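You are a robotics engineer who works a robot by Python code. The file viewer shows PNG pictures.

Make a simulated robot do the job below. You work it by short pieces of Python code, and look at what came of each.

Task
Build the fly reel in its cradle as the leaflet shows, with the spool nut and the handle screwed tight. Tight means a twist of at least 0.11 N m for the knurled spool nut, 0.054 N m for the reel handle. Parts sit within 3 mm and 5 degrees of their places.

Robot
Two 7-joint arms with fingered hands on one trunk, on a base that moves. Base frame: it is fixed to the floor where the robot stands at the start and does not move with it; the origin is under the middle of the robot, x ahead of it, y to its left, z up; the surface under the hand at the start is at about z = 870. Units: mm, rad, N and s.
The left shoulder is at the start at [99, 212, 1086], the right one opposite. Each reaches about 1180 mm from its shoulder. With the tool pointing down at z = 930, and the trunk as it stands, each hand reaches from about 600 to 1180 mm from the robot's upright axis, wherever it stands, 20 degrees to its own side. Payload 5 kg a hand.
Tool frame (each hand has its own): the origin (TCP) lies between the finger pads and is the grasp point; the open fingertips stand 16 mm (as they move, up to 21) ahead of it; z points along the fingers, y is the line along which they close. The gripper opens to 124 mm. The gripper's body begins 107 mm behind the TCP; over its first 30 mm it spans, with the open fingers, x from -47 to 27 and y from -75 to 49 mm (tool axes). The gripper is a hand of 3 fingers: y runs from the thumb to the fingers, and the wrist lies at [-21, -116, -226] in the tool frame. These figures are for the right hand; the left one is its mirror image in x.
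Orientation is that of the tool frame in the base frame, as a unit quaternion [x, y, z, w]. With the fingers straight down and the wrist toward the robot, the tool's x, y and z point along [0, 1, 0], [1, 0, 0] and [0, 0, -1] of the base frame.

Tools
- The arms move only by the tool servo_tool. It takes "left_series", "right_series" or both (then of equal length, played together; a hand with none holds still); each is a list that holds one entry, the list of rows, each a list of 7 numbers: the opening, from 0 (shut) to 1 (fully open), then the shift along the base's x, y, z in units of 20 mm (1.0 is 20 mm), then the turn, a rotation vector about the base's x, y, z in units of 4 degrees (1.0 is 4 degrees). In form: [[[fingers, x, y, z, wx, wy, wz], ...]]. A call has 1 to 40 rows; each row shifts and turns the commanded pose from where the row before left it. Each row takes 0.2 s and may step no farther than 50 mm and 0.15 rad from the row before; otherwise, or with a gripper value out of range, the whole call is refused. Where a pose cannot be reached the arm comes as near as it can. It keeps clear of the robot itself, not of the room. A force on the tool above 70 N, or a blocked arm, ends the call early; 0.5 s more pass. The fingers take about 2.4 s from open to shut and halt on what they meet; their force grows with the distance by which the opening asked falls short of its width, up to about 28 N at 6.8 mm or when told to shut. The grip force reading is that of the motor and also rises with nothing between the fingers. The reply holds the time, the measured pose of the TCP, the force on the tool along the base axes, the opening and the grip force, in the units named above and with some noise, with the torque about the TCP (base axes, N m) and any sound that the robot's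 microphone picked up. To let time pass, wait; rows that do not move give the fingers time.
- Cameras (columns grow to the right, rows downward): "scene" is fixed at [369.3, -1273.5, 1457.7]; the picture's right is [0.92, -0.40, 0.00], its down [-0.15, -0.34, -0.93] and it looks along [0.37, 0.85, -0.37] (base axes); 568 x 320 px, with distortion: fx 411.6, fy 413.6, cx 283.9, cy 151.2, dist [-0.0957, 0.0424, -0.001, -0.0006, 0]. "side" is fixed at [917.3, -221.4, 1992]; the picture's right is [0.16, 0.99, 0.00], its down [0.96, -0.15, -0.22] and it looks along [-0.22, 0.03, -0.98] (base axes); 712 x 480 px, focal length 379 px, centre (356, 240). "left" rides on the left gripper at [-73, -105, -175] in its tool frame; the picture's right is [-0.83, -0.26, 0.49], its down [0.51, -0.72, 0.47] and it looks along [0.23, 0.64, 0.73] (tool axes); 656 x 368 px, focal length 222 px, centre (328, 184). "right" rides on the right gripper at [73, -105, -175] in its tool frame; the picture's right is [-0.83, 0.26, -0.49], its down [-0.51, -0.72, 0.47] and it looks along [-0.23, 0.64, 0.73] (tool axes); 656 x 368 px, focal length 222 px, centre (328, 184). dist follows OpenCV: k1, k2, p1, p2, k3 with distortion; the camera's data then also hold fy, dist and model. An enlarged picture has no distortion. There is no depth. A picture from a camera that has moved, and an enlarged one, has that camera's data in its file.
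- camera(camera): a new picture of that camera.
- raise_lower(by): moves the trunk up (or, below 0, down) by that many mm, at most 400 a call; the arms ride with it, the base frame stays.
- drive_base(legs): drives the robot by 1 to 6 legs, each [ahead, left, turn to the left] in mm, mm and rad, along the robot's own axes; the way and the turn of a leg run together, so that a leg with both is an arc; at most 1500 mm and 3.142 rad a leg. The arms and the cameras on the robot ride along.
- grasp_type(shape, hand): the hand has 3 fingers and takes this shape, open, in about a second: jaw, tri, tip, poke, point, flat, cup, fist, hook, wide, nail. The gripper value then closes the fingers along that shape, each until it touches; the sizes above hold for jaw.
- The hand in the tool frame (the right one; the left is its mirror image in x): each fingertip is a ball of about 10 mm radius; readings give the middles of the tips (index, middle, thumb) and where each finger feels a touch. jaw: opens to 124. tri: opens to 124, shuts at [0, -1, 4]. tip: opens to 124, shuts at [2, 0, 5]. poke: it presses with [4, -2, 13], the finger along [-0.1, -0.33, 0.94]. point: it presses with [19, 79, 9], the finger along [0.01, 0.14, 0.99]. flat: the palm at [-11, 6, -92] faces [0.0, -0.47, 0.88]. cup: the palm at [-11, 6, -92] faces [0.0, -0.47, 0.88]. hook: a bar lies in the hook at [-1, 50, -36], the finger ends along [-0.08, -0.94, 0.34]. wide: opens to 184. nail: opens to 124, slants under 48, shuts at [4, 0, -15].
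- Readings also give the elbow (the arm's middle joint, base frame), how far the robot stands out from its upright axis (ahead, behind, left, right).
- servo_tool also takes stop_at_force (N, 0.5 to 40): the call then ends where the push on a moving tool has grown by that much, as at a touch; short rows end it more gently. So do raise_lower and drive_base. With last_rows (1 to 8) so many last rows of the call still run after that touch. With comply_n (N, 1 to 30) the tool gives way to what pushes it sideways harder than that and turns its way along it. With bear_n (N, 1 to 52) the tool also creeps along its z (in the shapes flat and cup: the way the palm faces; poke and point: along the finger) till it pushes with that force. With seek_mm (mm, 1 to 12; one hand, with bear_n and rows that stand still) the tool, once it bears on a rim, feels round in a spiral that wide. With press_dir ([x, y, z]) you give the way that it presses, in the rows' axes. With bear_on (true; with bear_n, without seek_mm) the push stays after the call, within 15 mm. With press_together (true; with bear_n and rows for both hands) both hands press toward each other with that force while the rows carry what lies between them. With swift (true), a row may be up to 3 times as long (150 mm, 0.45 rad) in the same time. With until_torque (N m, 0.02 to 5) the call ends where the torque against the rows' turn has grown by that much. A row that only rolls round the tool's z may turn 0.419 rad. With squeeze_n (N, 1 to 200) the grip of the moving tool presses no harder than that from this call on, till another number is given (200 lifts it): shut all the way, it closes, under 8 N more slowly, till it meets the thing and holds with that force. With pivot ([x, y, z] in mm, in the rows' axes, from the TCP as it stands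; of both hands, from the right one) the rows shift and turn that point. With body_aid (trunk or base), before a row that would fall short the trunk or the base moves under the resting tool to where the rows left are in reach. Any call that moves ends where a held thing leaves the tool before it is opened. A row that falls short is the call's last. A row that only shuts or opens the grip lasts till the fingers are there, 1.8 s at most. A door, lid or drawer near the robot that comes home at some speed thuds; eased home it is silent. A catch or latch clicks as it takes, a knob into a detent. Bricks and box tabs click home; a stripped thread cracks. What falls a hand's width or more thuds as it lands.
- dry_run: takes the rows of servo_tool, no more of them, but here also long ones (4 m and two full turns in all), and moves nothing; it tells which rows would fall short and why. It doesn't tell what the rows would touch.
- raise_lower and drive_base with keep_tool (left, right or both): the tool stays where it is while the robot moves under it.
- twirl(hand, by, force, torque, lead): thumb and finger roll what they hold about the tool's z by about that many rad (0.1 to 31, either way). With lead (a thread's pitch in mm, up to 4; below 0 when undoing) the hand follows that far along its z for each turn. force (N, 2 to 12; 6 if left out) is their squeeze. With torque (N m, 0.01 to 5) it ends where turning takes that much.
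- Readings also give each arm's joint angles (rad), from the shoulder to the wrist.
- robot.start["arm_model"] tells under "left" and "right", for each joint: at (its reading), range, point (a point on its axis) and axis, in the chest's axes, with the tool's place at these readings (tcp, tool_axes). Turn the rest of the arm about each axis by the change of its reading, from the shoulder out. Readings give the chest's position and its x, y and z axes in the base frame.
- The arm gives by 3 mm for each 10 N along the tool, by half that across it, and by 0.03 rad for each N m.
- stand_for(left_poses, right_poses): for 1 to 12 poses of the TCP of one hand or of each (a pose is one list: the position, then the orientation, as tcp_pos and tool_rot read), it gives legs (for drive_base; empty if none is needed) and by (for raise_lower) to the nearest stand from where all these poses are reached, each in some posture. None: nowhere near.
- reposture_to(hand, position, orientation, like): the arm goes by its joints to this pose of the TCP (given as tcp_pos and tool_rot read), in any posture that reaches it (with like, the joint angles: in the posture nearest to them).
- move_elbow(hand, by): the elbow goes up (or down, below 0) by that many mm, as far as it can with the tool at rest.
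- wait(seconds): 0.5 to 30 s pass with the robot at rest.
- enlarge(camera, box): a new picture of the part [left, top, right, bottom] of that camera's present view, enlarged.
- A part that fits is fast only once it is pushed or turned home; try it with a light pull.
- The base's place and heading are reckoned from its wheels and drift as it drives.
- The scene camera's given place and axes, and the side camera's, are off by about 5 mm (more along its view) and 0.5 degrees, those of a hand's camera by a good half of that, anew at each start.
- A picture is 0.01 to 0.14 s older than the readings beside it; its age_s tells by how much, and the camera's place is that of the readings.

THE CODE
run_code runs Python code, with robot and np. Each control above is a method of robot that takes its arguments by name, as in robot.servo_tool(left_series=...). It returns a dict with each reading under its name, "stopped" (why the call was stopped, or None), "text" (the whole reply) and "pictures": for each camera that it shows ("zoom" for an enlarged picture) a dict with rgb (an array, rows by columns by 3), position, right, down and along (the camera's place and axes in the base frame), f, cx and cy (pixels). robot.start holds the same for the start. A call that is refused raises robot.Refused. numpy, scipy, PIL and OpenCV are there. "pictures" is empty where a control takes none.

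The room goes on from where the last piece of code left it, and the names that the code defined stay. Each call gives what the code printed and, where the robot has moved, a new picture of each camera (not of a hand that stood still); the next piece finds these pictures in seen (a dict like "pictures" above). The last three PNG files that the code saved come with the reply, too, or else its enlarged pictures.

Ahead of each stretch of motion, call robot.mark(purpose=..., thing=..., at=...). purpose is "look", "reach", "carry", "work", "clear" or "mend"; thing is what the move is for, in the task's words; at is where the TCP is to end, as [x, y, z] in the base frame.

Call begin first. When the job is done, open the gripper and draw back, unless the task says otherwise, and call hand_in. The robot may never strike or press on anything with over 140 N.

Request:
begin()

```text
The code runs in /workdir/runs/start0.
clock: 0.0
left_tcp_pos: [807.3, 199.9, 1094.9]
left_tool_rot: [0.707, 0.707, 0.0, 0.0]
left_ft_force: [0.0, 0.4, -0.4]
left_moment: [0.0, -0.01, -0.01]
left_finger_gap: 123.6
left_finger_force: 0.1
left_shape: jaw
left_fingertips: [[-9.3, 71.5, 4.2], [16.3, 72.0, 4.7], [0.6, -71.3, 2.0]]
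left_joint angles: [1.868, 0.52, -0.51, 1.775, 0.773, -2.011, 0.606]
left_elbow: [511.0, 439.2, 976.6]
right_tcp_pos: [615.9, -560.5, 1105.8]
right_tool_rot: [0.707, 0.707, -0.001, -0.001]
right_ft_force: [0.6, -0.4, -0.8]
right_moment: [-0.02, -0.03, 0.01]
right_finger_gap: 123.5
right_finger_force: 0.1
right_shape: jaw
right_fingertips: [[8.9, 70.8, 3.6], [-15.9, 72.0, 5.5], [0.6, -71.9, 1.9]]
right_joint angles: [0.686, 1.592, 0.48, 1.89, 1.552, -1.459, 0.332]
right_elbow: [125.6, -690.1, 1114.7]
trunk travel left (down, up): [-275.0, 288.0]
robot x, y, heading: [0.1, -1.7, 0.0]
stands out: [903.0, 297.0, 528.0, 764.0]
chest position: [83.1, -0.3, 1098.5]
chest axes: [[0.8074, 0.0, -0.59], [0.0, 1.0, 0.0], [0.59, 0.0, 0.8074]]
at 0 s; pictures: scene, right, left, side
```

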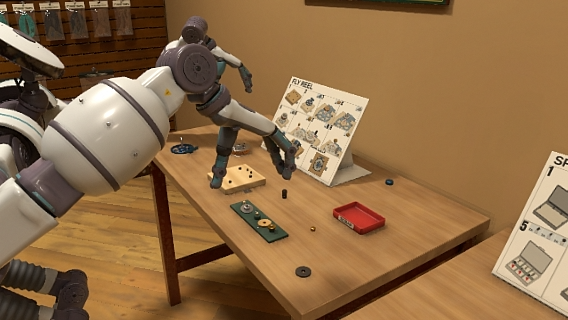

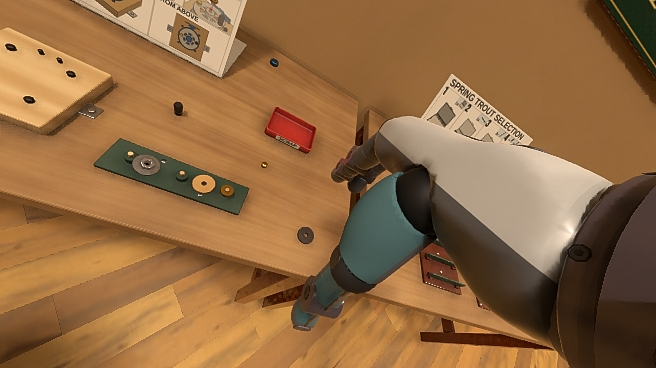

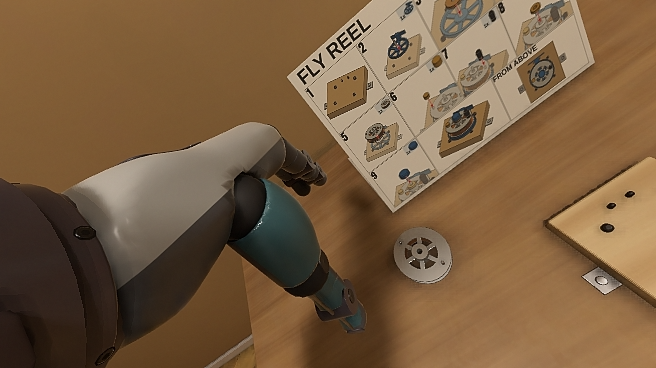

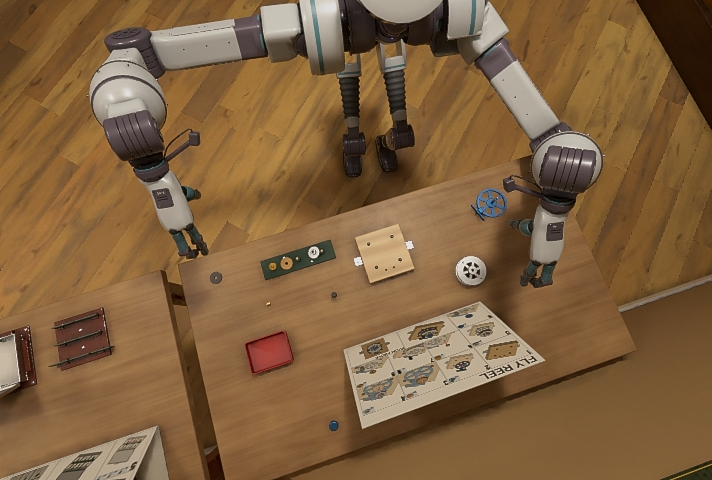

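```python
from PIL import Image
import cv2
print(robot.start.keys())
for k,v in robot.start['pictures'].items():
    print(k,{a:(b if a!='rgb' else b.shape) for a,b in v.items()})
print(robot.start['arm_model'])
def enl(cam,box,name,scale=1):
    r=robot.enlarge(camera=cam,box=box)
    p=r['pictures']['zoom']
    im=Image.fromarray(p['rgb'])
    if scale!=1: im=im.resize((int(im.width*scale),int(im.height*scale)),Image.LANCZOS)
    im.save(name)
    print(name,{a:(b if a!='rgb' else b.shape) for a,b in p.items()})
    return p
p1=enl('left',[280,0,610,215],'a.png')
p2=enl('scene',[260,70,380,190],'b.png')
p3=enl('side',[335,295,555,435],'c.png')
```

```text
dict_keys(['stopped', 'text', 'clock', 'left_tcp_pos', 'left_tool_rot', 'left_ft_force', 'left_moment', 'left_finger_gap', 'left_finger_force', 'left_shape', 'left_fingertips', 'left_joint angles', 'left_elbow', 'right_tcp_pos', 'right_tool_rot', 'right_ft_force', 'right_moment', 'right_finger_gap', 'right_finger_force', 'right_shape', 'right_fingertips', 'right_joint angles', 'right_elbow', 'trunk travel left (down, up)', 'robot x, y, heading', 'stands out', 'chest position', 'chest axes', 'pictures', 'arm_model'])
scene {'position': array([  369.3, -1273.5,  1457.7]), 'right': array([ 0.9159, -0.4013,  0.    ]), 'down': array([-0.1469, -0.3353, -0.9306]), 'along': array([ 0.3735,  0.8524, -0.366 ]), 'f': 411.6, 'cx': 283.9, 'cy': 151.2, 'fy': 413.6, 'dist': array([-0.0957,  0.0424, -0.001 , -0.0006,  0.    ]), 'model': 'radial', 'age_s': 0.077, 'rgb': (320, 568, 3)}
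right {'position': array([ 511.4, -486.9, 1281.8]), 'right': array([ 0.2613, -0.8301,  0.4925]), 'down': array([-0.7224, -0.5066, -0.4707]), 'along': array([ 0.6402, -0.2329, -0.732 ]), 'f': 222.3, 'cx': 328.0, 'cy': 184.0, 'age_s': 0.045, 'rgb': (368, 656, 3)}
left {'position': array([ 702.7,  126.3, 1270.8]), 'right': array([-0.263 , -0.8302, -0.4916]), 'down': array([-0.7213,  0.5075, -0.4713]), 'along': array([ 0.6408,  0.2307, -0.7323]), 'f': 222.3, 'cx': 328.0, 'cy': 184.0, 'age_s': 0.038, 'rgb': (368, 656, 3)}
side {'position': array([ 917.3, -221.4, 1992. ]), 'right': array([0.1571, 0.9876, 0.    ]), 'down': array([ 0.9636, -0.1533, -0.2193]), 'along': array([-0.2165,  0.0344, -0.9757]), 'f': 379.4, 'cx': 356.0, 'cy': 240.0, 'age_s': 0.102, 'rgb': (480, 712, 3)}
{'left': {'at': [1.86785, 0.52098, -0.50911, 1.77517, 0.7737, -2.0101, 0.60545], 'range': [[-1.15192, 2.96706], [-0.40143, 2.56563], [-2.56563, 2.56563], [0.03491, 2.51327], [-2.86234, 2.86234], [-2.00713, 2.00713], [-3.00197, 3.00197]], 'point': [[20.0, 127.9, 0.0], [20.0, 211.7, 0.0], [139.0, 283.1, 36.4], [415.9, 434.6, 154.0], [417.9, 376.3, 287.6], [360.4, 221.6, 538.5], [413.0, 221.6, 522.5]], 'axis': [[0.0, -1.0, 0.0], [-0.2927, 0.0, 0.9562], [-0.8294, -0.4977, -0.2538], [0.5582, -0.7573, -0.3389], [0.1914, 0.515, -0.8355], [-0.1649, -0.8223, -0.5446], [-0.9571, 0.0001, 0.2897]], 'slides': [False, False, False, False, False, False, False], 'tcp': [586.9, 200.2, 424.7], 'tool_axes': [[0.0, 1.0, -0.0001], [0.8074, 0.0, 0.59], [0.59, -0.0001, -0.8074]]}, 'right': {'at': [0.68504, 1.59191, 0.47927, 1.88984, 1.55177, -1.45857, 0.33126], 'range': [[-1.15192, 2.96706], [-0.40143, 2.56563], [-2.56563, 2.56563], [0.03491, 2.51327], [-2.86234, 2.86234], [-2.00713, 2.00713], [-3.00197, 3.00197]], 'point': [[20.0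, -128.0, 0.0], [20.0, -211.7, 0.0], [18.1, -355.2, 2.3], [27.8, -689.7, 40.8], [85.4, -678.0, 174.2], [199.4, -581.1, 434.6], [252.1, -581.1, 418.6]], 'axis': [[0.0, -1.0, 0.0], [-0.7744, 0.0, -0.6328], [-0.0133, -0.9998, 0.0163], [-0.9184, 0.0187, 0.3951], [0.3796, 0.3228, 0.867], [0.0939, -0.9457, 0.3111], [0.9571, -0.0003, -0.2897]], 'slides': [False, False, False, False, False, False, False], 'tcp': [426.0, -559.8, 320.8], 'tool_axes': [[0.0004, 1.0, 0.0003], [0.8074, -0.0005, 0.59], [0.59, 0.0, -0.8074]]}}
a.png {'position': array([ 702.7,  126.3, 1270.8]), 'right': array([-0.263 , -0.8302, -0.4916]), 'down': array([-0.7213,  0.5075, -0.4713]), 'along': array([ 0.6408,  0.2307, -0.7323]), 'f': 380.5, 'cx': 127.7, 'cy': 314.9, 'age_s': 0.038, 'rgb': (368, 656, 3)}
b.png {'position': array([  369.3, -1273.5,  1457.7]), 'right': array([ 0.9159, -0.4013,  0.    ]), 'down': array([-0.1469, -0.3353, -0.9306]), 'along': array([ 0.3735,  0.8524, -0.366 ]), 'f': 1091.5, 'cx': 187.1, 'cy': 215.9, 'age_s': 0.077, 'rgb': (319, 568, 3)}
c.png {'position': array([ 917.3, -221.4, 1992. ]), 'right': array([0.1571, 0.9876, 0.    ]), 'down': array([ 0.9636, -0.1533, -0.2193]), 'along': array([-0.2165,  0.0344, -0.9757]), 'f': 1227.8, 'cx': 68.0, 'cy': -164.5, 'age_s': 0.102, 'rgb': (480, 712, 3)}
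at 0 s; pictures: a.png, b.png, c.png
```

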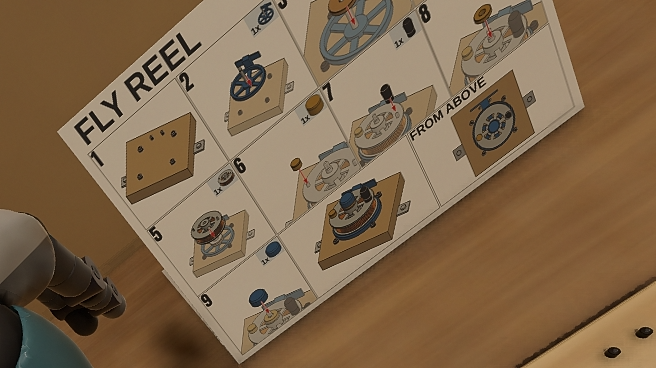

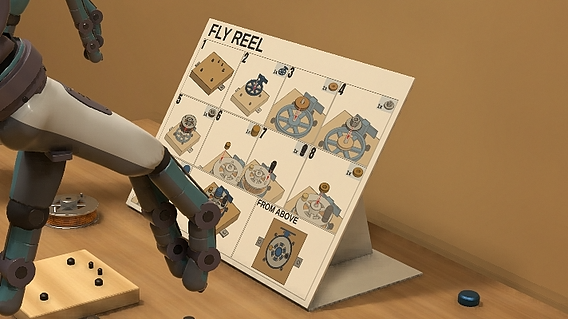

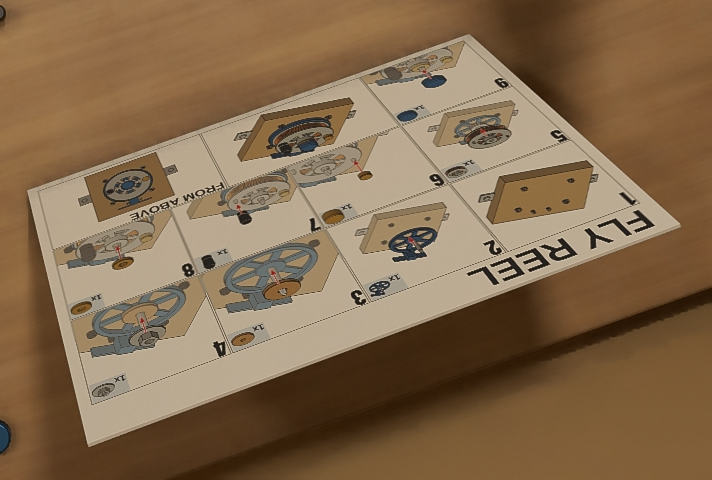

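```python
def ray(p,u,v):
    if 'dist' in p and np.any(p['dist']):
        K=np.array([[p['f'],0,p['cx']],[0,p.get('fy',p['f']),p['cy']],[0,0,1.]])
        x,y=cv2.undistortPoints(np.array([[[u,v]]],float),K,np.array(p['dist'])).ravel()
    else:
        x=(u-p['cx'])/p['f']; y=(v-p['cy'])/p.get('fy',p['f'])
    d=x*np.array(p['right'])+y*np.array(p['down'])+np.array(p['along'])
    return np.array(p['position']),d/np.linalg.norm(d)
def onz(p,u,v,z):
    o,d=ray(p,u,v); return o+d*(z-o[2])/d[2]
def proj(p,X):
    X=np.asarray(X,float)-np.array(p['position'])
    x=X@np.array(p['right']);y=X@np.array(p['down']);z=X@np.array(p['along'])
    x=x/z;y=y/z
    if 'dist' in p and np.any(p['dist']):
        k1,k2,q1,q2,k3=p['dist'];r2=x*x+y*y;k=1+k1*r2+k2*r2**2+k3*r2**3
        x,y=x*k+2*q1*x*y+q2*(r2+2*x*x),y*k+q1*(r2+2*y*y)+2*q2*x*y
    return np.stack([p['f']*x+p['cx'],p.get('fy',p['f'])*y+p['cy']],-1)
def tri(*obs):
    A=np.zeros((3,3));b=np.zeros(3);rs=[]
    for p,u,v in obs:
        o,d=ray(p,u,v);M=np.eye(3)-np.outer(d,d);A+=M;b+=M@o;rs.append((o,M))
    X=np.linalg.solve(A,b)
    return X,[round(float(np.linalg.norm(M@(X-o))),1) for o,M in rs]
def Z(cam,box):
    return robot.enlarge(camera=cam,box=[int(b) for b in box])['pictures']['zoom']
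S=robot.start['pictures']
TL=tri((p1,57,131),(p2,209,18),(p3,681,224));print(TL)
TR=tri((p2,415,78),(p3,88,445));print(TR)
BR=tri((p1,584,107),(p2,307,308),(p3,27,190));print(BR)
BL=tri((p1,240,363),(p3,470,35));print(BL)
def mosaic(cam,corners,W,H,boxes):
    TLp,TRp,BRp,BLp=corners
    uu,vv=np.meshgrid(np.linspace(0,1,W),np.linspace(0,1,H))
    X=((1-uu)*(1-vv))[...,None]*TLp+(uu*(1-vv))[...,None]*TRp+(uu*vv)[...,None]*BRp+((1-uu)*vv)[...,None]*BLp
    out=np.zeros((H,W,3),np.uint8)
    for b in boxes:
        p=Z(cam,b);uv=proj(p,X).astype(np.float32)
        h,w=p['rgb'].shape[:2]
        m=(uv[...,0]>1)&(uv[...,0]<w-2)&(uv[...,1]>1)&(uv[...,1]<h-2)
        r=cv2.remap(p['rgb'],uv[...,0],uv[...,1],cv2.INTER_CUBIC)
        out[m]=r[m]
    return out
cs=[TL[0],TR[0],BR[0],BL[0]]
bx=[[x,y,x+118,y+80] for x in (335,435) for y in (295,355)]
m=mosaic('side',cs,1600,1200,bx);Image.fromarray(m).save('a.png')
bx=[[x,y,x+109,y+61] for x in (280,380,480,546) for y in (0,55,110,160)]
m=mosaic('left',cs,1600,1200,bx);Image.fromarray(m).save('b.png')
bx=[[x,y,x+94,y+53] for x in (255,290) for y in (70,110,140)]
m=mosaic('scene',cs,1600,1200,bx);Image.fromarray(m).save('c.png')
```

```text
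(array([1046.108908  ,  173.0245623 , 1138.05753088]), [3.7, 8.1, 8.1])
(array([1120.07627527, -238.64373597, 1140.96646315]), [5.4, 5.4])
(array([ 972.5579381 , -262.80365393,  877.60138103]), [3.8, 5.0, 7.0])
(array([907.45243768, 148.59826804, 865.3508262 ]), [0.9, 0.9])
at 0 s; pictures: a.png, b.png, c.png
```

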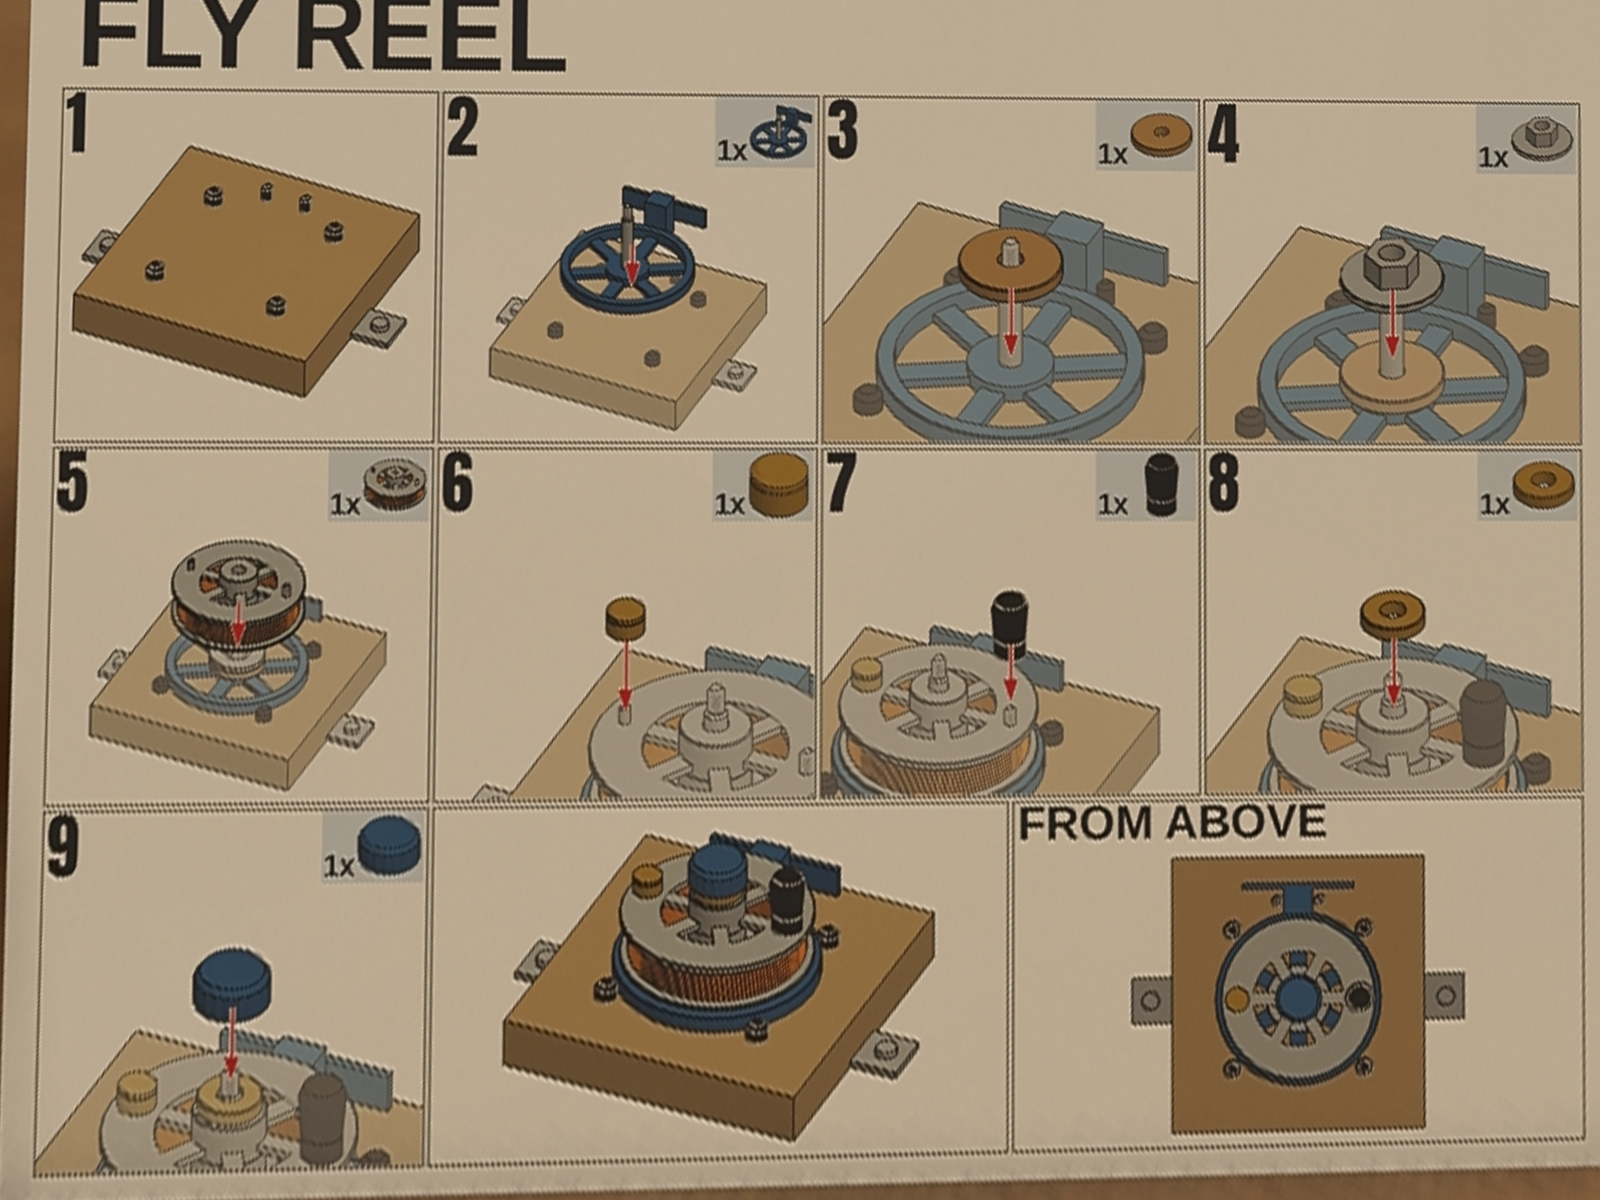

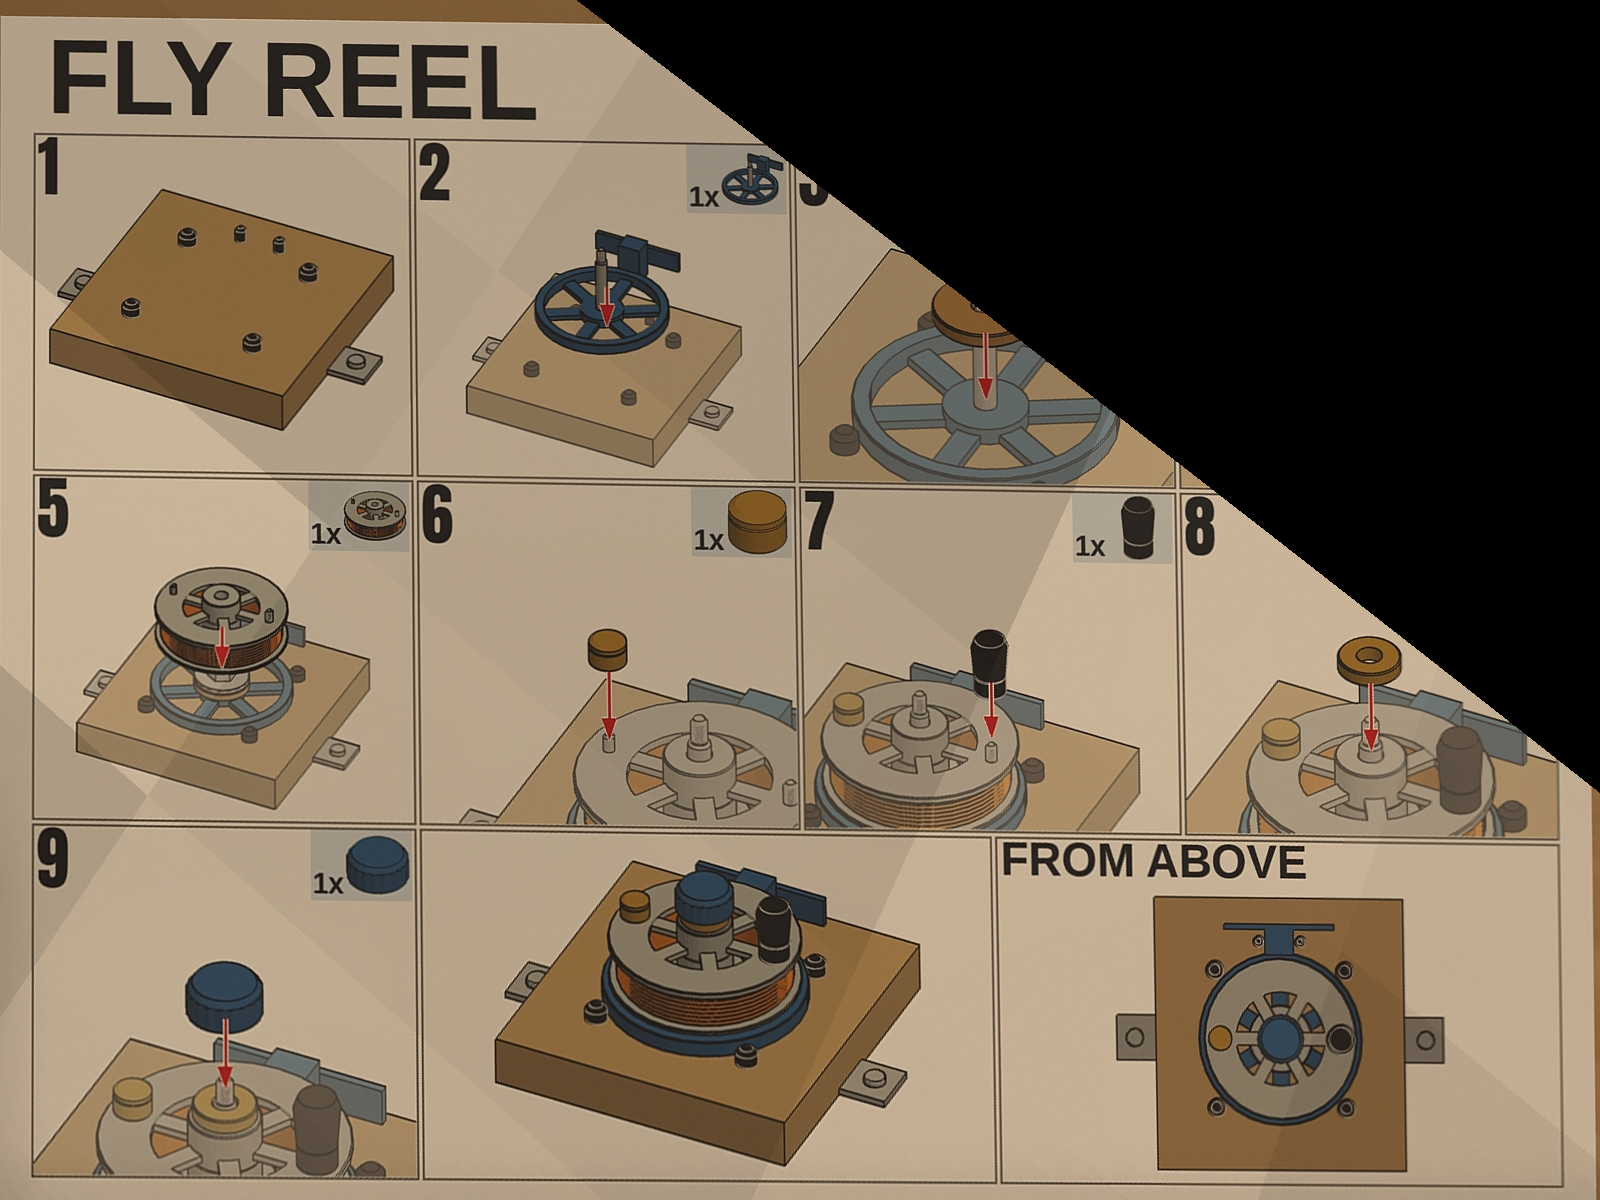

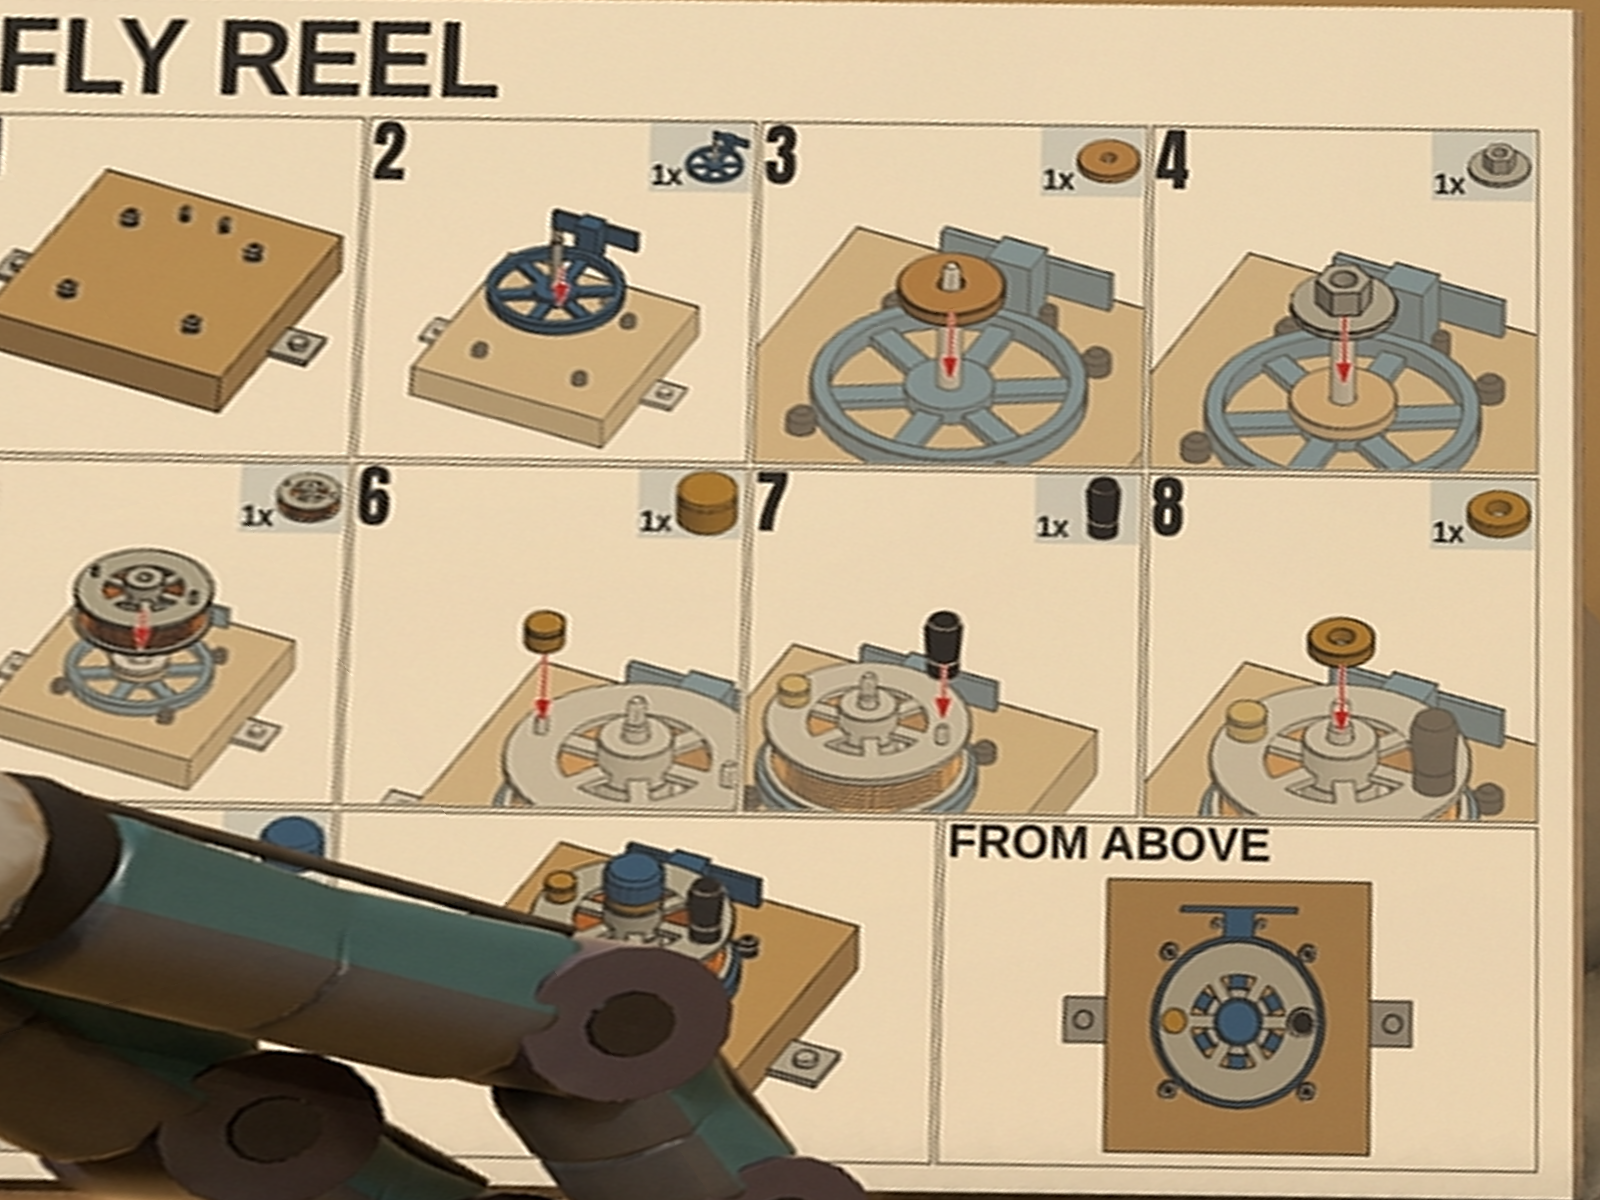

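```python
def sheet(ps,name,cols=2,scale=1):
    ims=[p['rgb'] if isinstance(p,dict) else p for p in ps]
    h=max(i.shape[0] for i in ims);w=max(i.shape[1] for i in ims)
    rows=(len(ims)+cols-1)//cols
    out=np.zeros((h*rows,w*cols,3),np.uint8)
    for k,i in enumerate(ims):
        out[(k//cols)*h:(k//cols)*h+i.shape[0],(k%cols)*w:(k%cols)*w+i.shape[1]]=i
    im=Image.fromarray(out)
    if scale!=1: im=im.resize((int(im.width*scale),int(im.height*scale)),Image.LANCZOS)
    im.save(name)
sA=Z('side',[240,230,358,310]);sB=Z('side',[330,215,448,295]);sC=Z('side',[425,170,543,250]);sD=Z('side',[415,230,533,310])
sheet([sA,sB,sC,sD],'a.png')
rA=Z('right',[90,125,199,186]);rB=Z('right',[165,155,274,216]);rC=Z('right',[130,80,239,141]);rD=Z('right',[220,45,329,106]);rE=Z('right',[0,30,190,137]);rF=Z('right',[245,100,354,161])
sheet([rA,rB,rC,rD,rE,rF],'b.png')
cA=Z('scene',[215,190,309,243]);cB=Z('scene',[195,150,289,203]);cC=Z('scene',[150,125,244,178]);cD=Z('scene',[330,165,424,218]);lA=Z('left',[370,225,479,286]);lB=Z('left',[480,150,656,300])
sheet([cA,cB,cC,cD,lA,lB],'c.png')
```

```text
at 0 s; pictures: a.png, b.png, c.png
```

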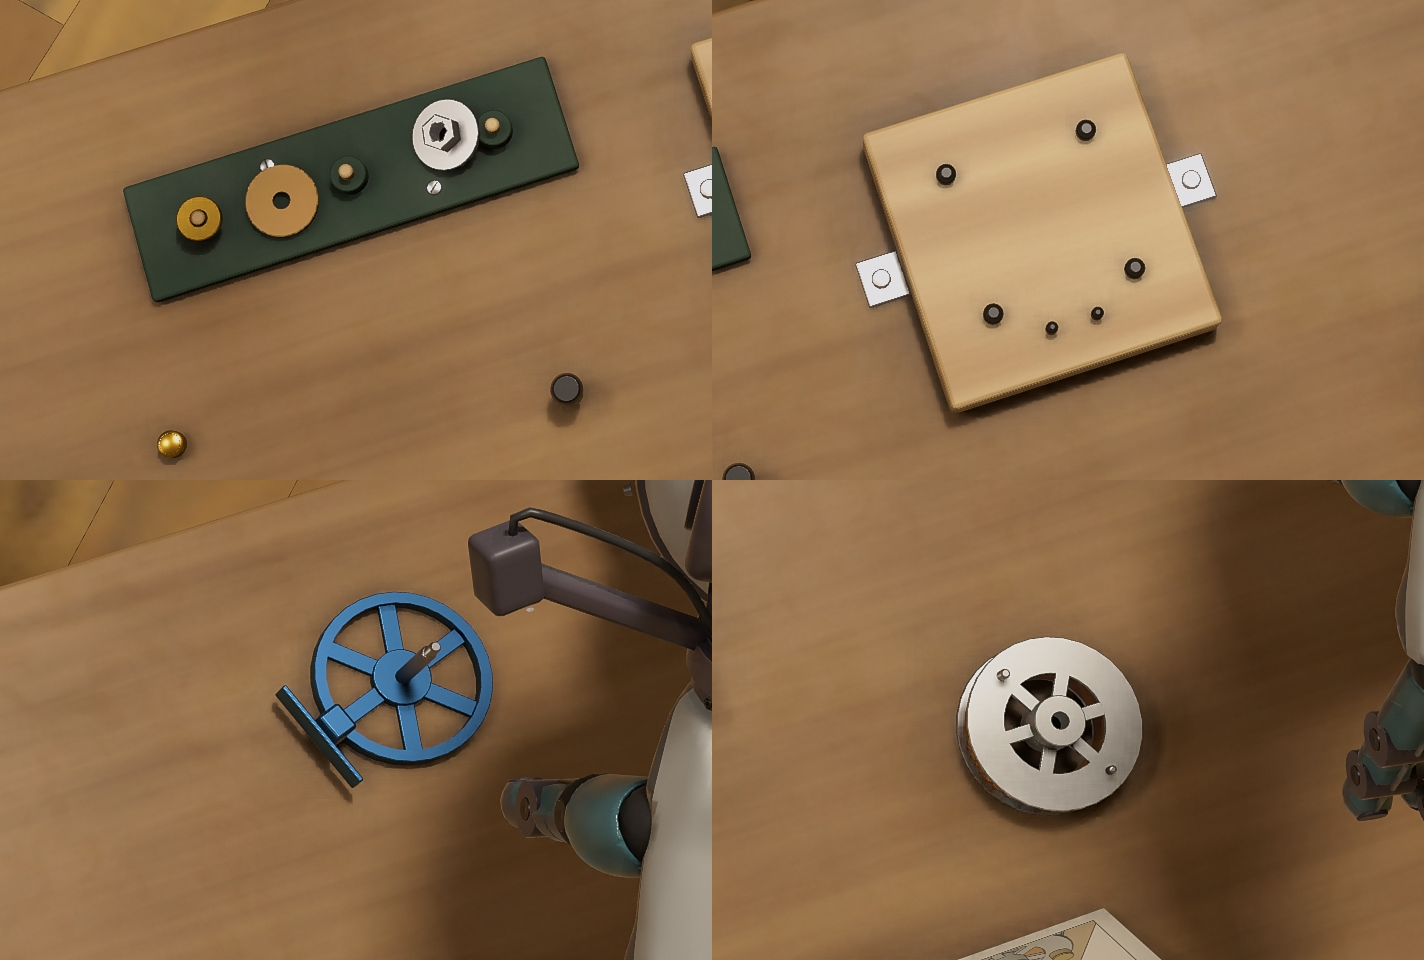

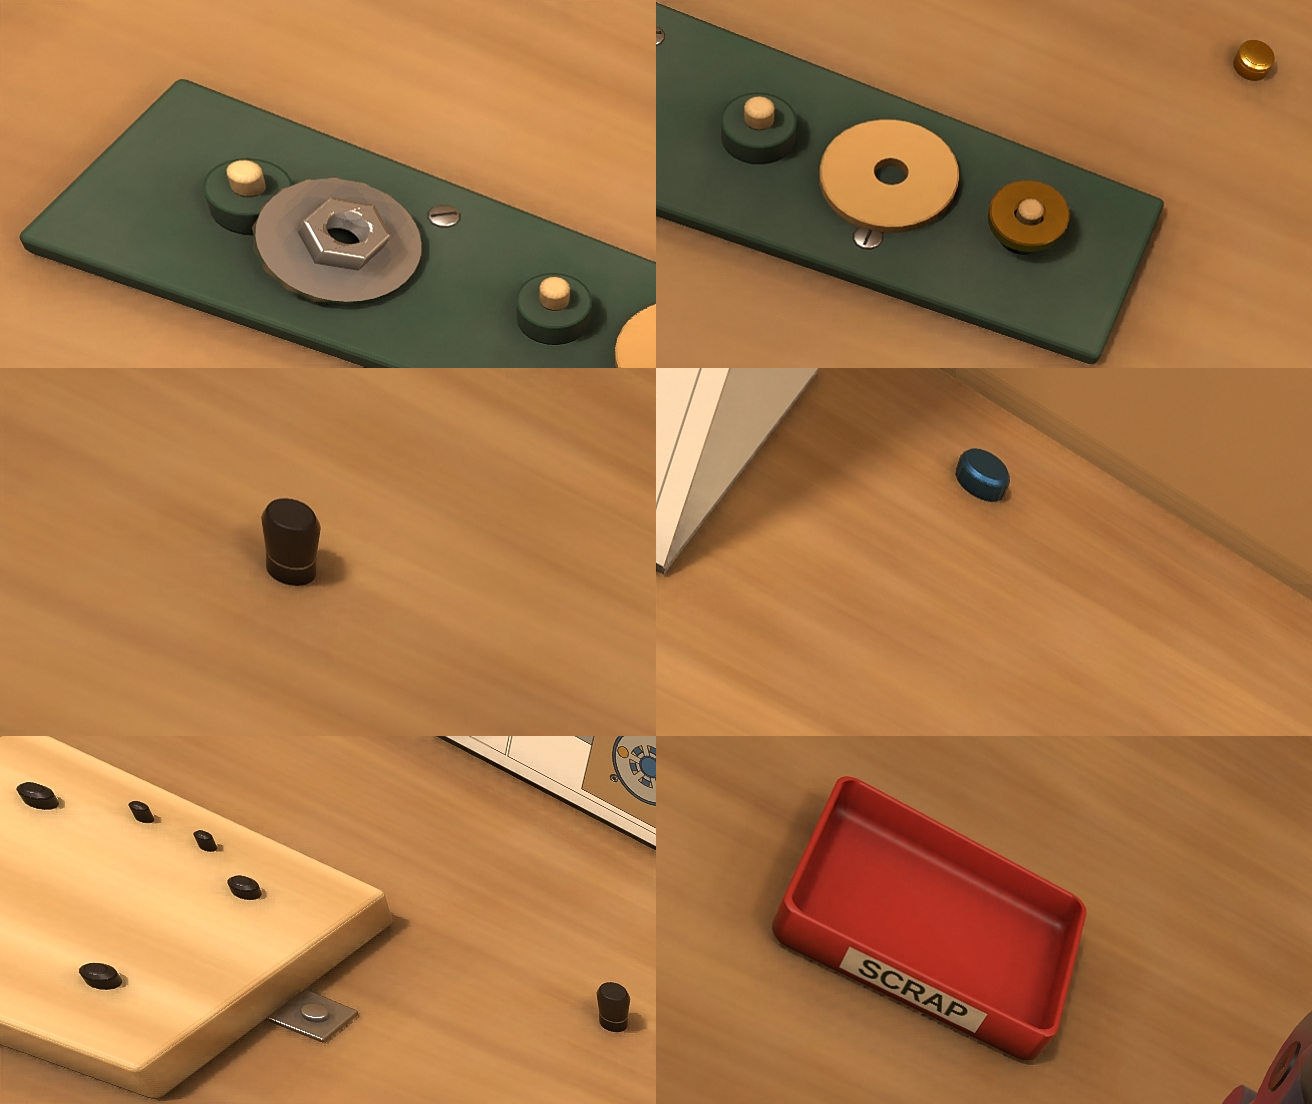

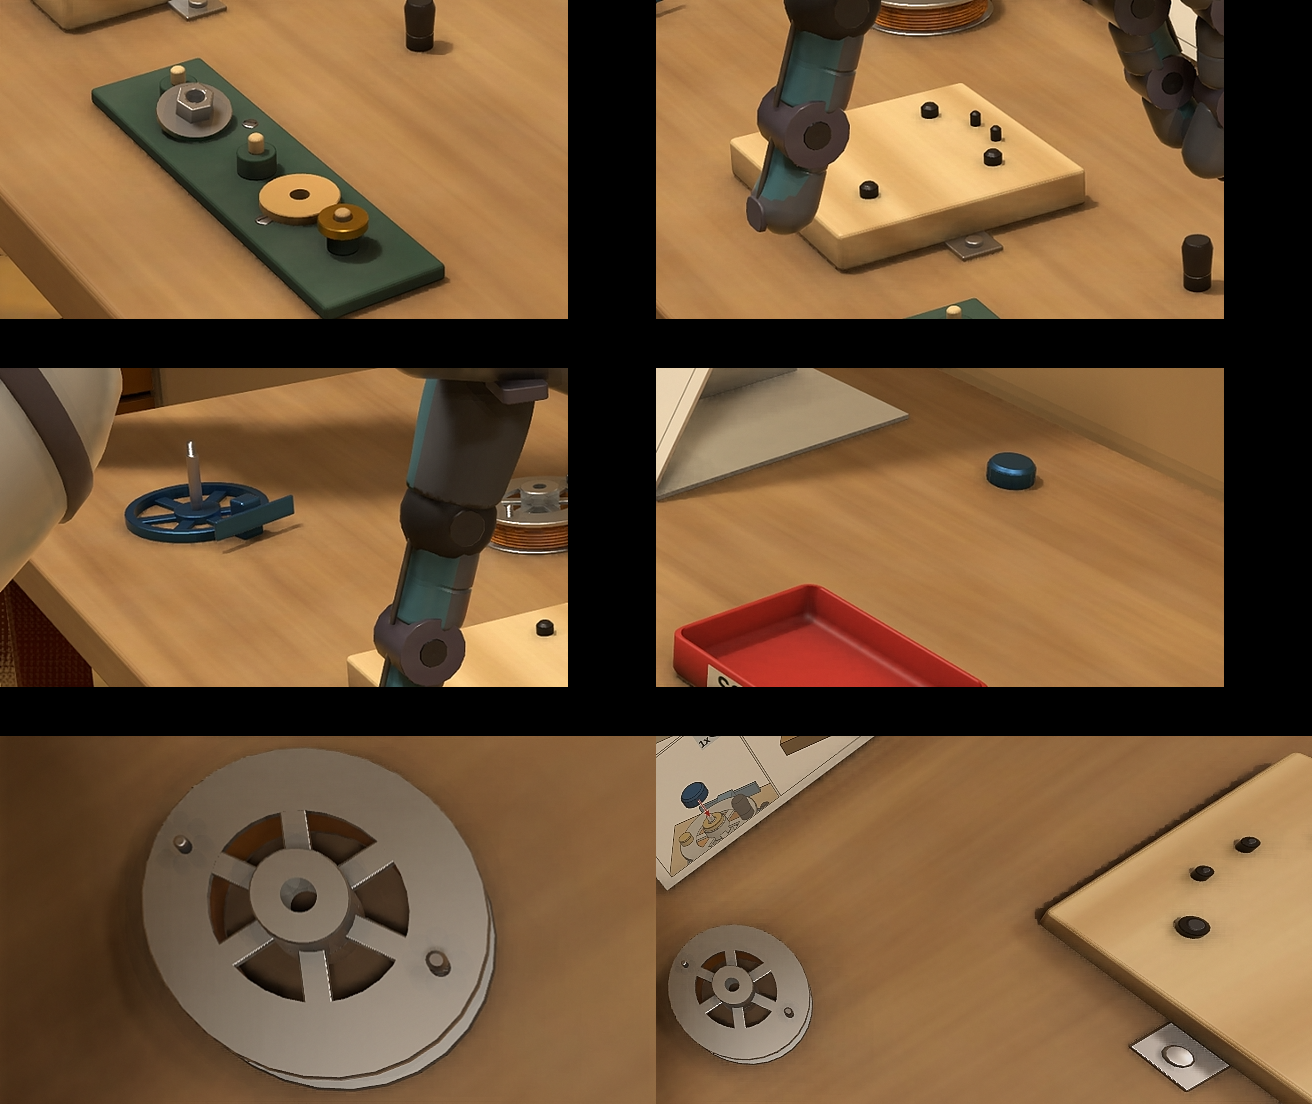

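```python
sE=Z('side',[170,240,288,320]);sF=Z('side',[280,385,398,465]);rG=Z('right',[255,205,364,266]);cE=Z('scene',[265,215,359,285])
sheet([sE,sF,rG,cE],'a.png')
def crop(p,c,r,s=4):
    x,y=c;im=np.zeros((2*r,2*r,3),np.uint8)
    M=np.array([[s,0,-(x-r)*s+ (s-1)/2*0],[0,s,-(y-r)*s]],float)
    return cv2.warpAffine(p['rgb'],M,(2*r*s,2*r*s),flags=cv2.INTER_CUBIC)
sheet([crop(sA,(460,135),70,5),crop(rA,(310,230),120,3),crop(cA,(190,100),58,6),crop(cA,(310,200),70,5)],'b.png')
pts={
'peg1':[(sA,492,124),(rA,244,172),(cA,178,70)],
'peg2':[(sA,345,171),(rA,554,288),(rB,759-656,108),(cA,256,137)],
'peg3':[(sA,198,217),(rB,1031-656,209),(cA,343,213)],
'cork':[(sA,282,200),(rB,891-656,171),(cA,300,194)],
'hex':[(sA,441,132),(rA,346,225),(cA,195,95)],
'screw1':[(sA,434,187),(rA,444,215),(cA,250,123)],
'screw2':[(sA,267,164),(rB,868-656,237),(cA,264,221)],
'handle':[(sA,566,388),(rC,291,514-368),(cB,1198-656,239)],
'cw':[(sA,172,443),(rB,1254-656,55)],
'pinFL':[(sB,1135-712,268),(rE,37,791-736),(cB,930-656,105),(lB,1194-656,926-736)],
'pinFR':[(sB,993-712,313),(rE,243,883-736),(cB,993-656,152)],
'pinNR':[(sB,946-712,174),(rE,98,971-736),(cB,869-656,184)],
'sL':[(sB,1098-712,313),(rE,139,806-736),(cB,975-656,112),(lB,1206-656,871-736)],
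'sR':[(sB,1052-712,328),(rE,203,835-736),(cB,995-656,127),(lB,1251-656,843-736)],
'spoolhub':[(sD,1060-712,721-480),(lA,298,895-736),(cC,540,486-368)],
'spindle':[(sC,436,646-480),(cC,191,441-368)],
'framehub':[(sC,402,677-480),(cC,196,505-368)],
'nut':[(rD,982-656,465-368),(cD,1011-656,461-368)],
}
for k,o in pts.items():
    X,e=tri(*o);print(k,X.round(1),e)
```

```text
peg1 [ 685.9 -286.4  898.3] [4.6, 2.0, 6.5]
peg2 [ 697.9 -360.7  898.8] [4.5, 1.2, 1.3, 6.6]
peg3 [ 709.5 -433.9  898.3] [4.1, 2.0, 5.7]
cork [ 705.2 -394.5  886.5] [4.3, 2.0, 6.0]
hex [ 685.8 -311.9  897.9] [4.6, 2.4, 6.7]
screw1 [ 709.4 -320.1  882.2] [4.6, 2.1, 6.5]
screw2 [ 685.7 -400.5  881.4] [3.8, 2.2, 5.7]
handle [ 818.7 -269.   900.7] [4.7, 1.8, 6.2]
cw [ 817.5 -462.7  878.4] [0.2, 0.2]
pinFL [748.1 -60.9 899.4] [6.3, 3.6, 7.6, 3.3]
pinFR [ 759.2 -135.6  902. ] [5.4, 2.1, 7.3]
pinNR [ 687.6 -146.6  901.5] [5.6, 2.0, 7.5]
sL [766.9 -83.1 900.9] [6.4, 3.4, 7.5, 3.3]
sR [ 770.5 -106.   900.5] [6.6, 3.5, 7.5, 3.7]
spoolhub [810.1 139.8 904.2] [7.9, 1.1, 7.0]
spindle [612.1 251.9 925.9] [7.7, 7.7]
framehub [612.2 250.7 881.8] [8.8, 8.8]
nut [1155.1 -323.2  891.5] [0.7, 0.7]
at 0 s; pictures: a.png, b.png
```

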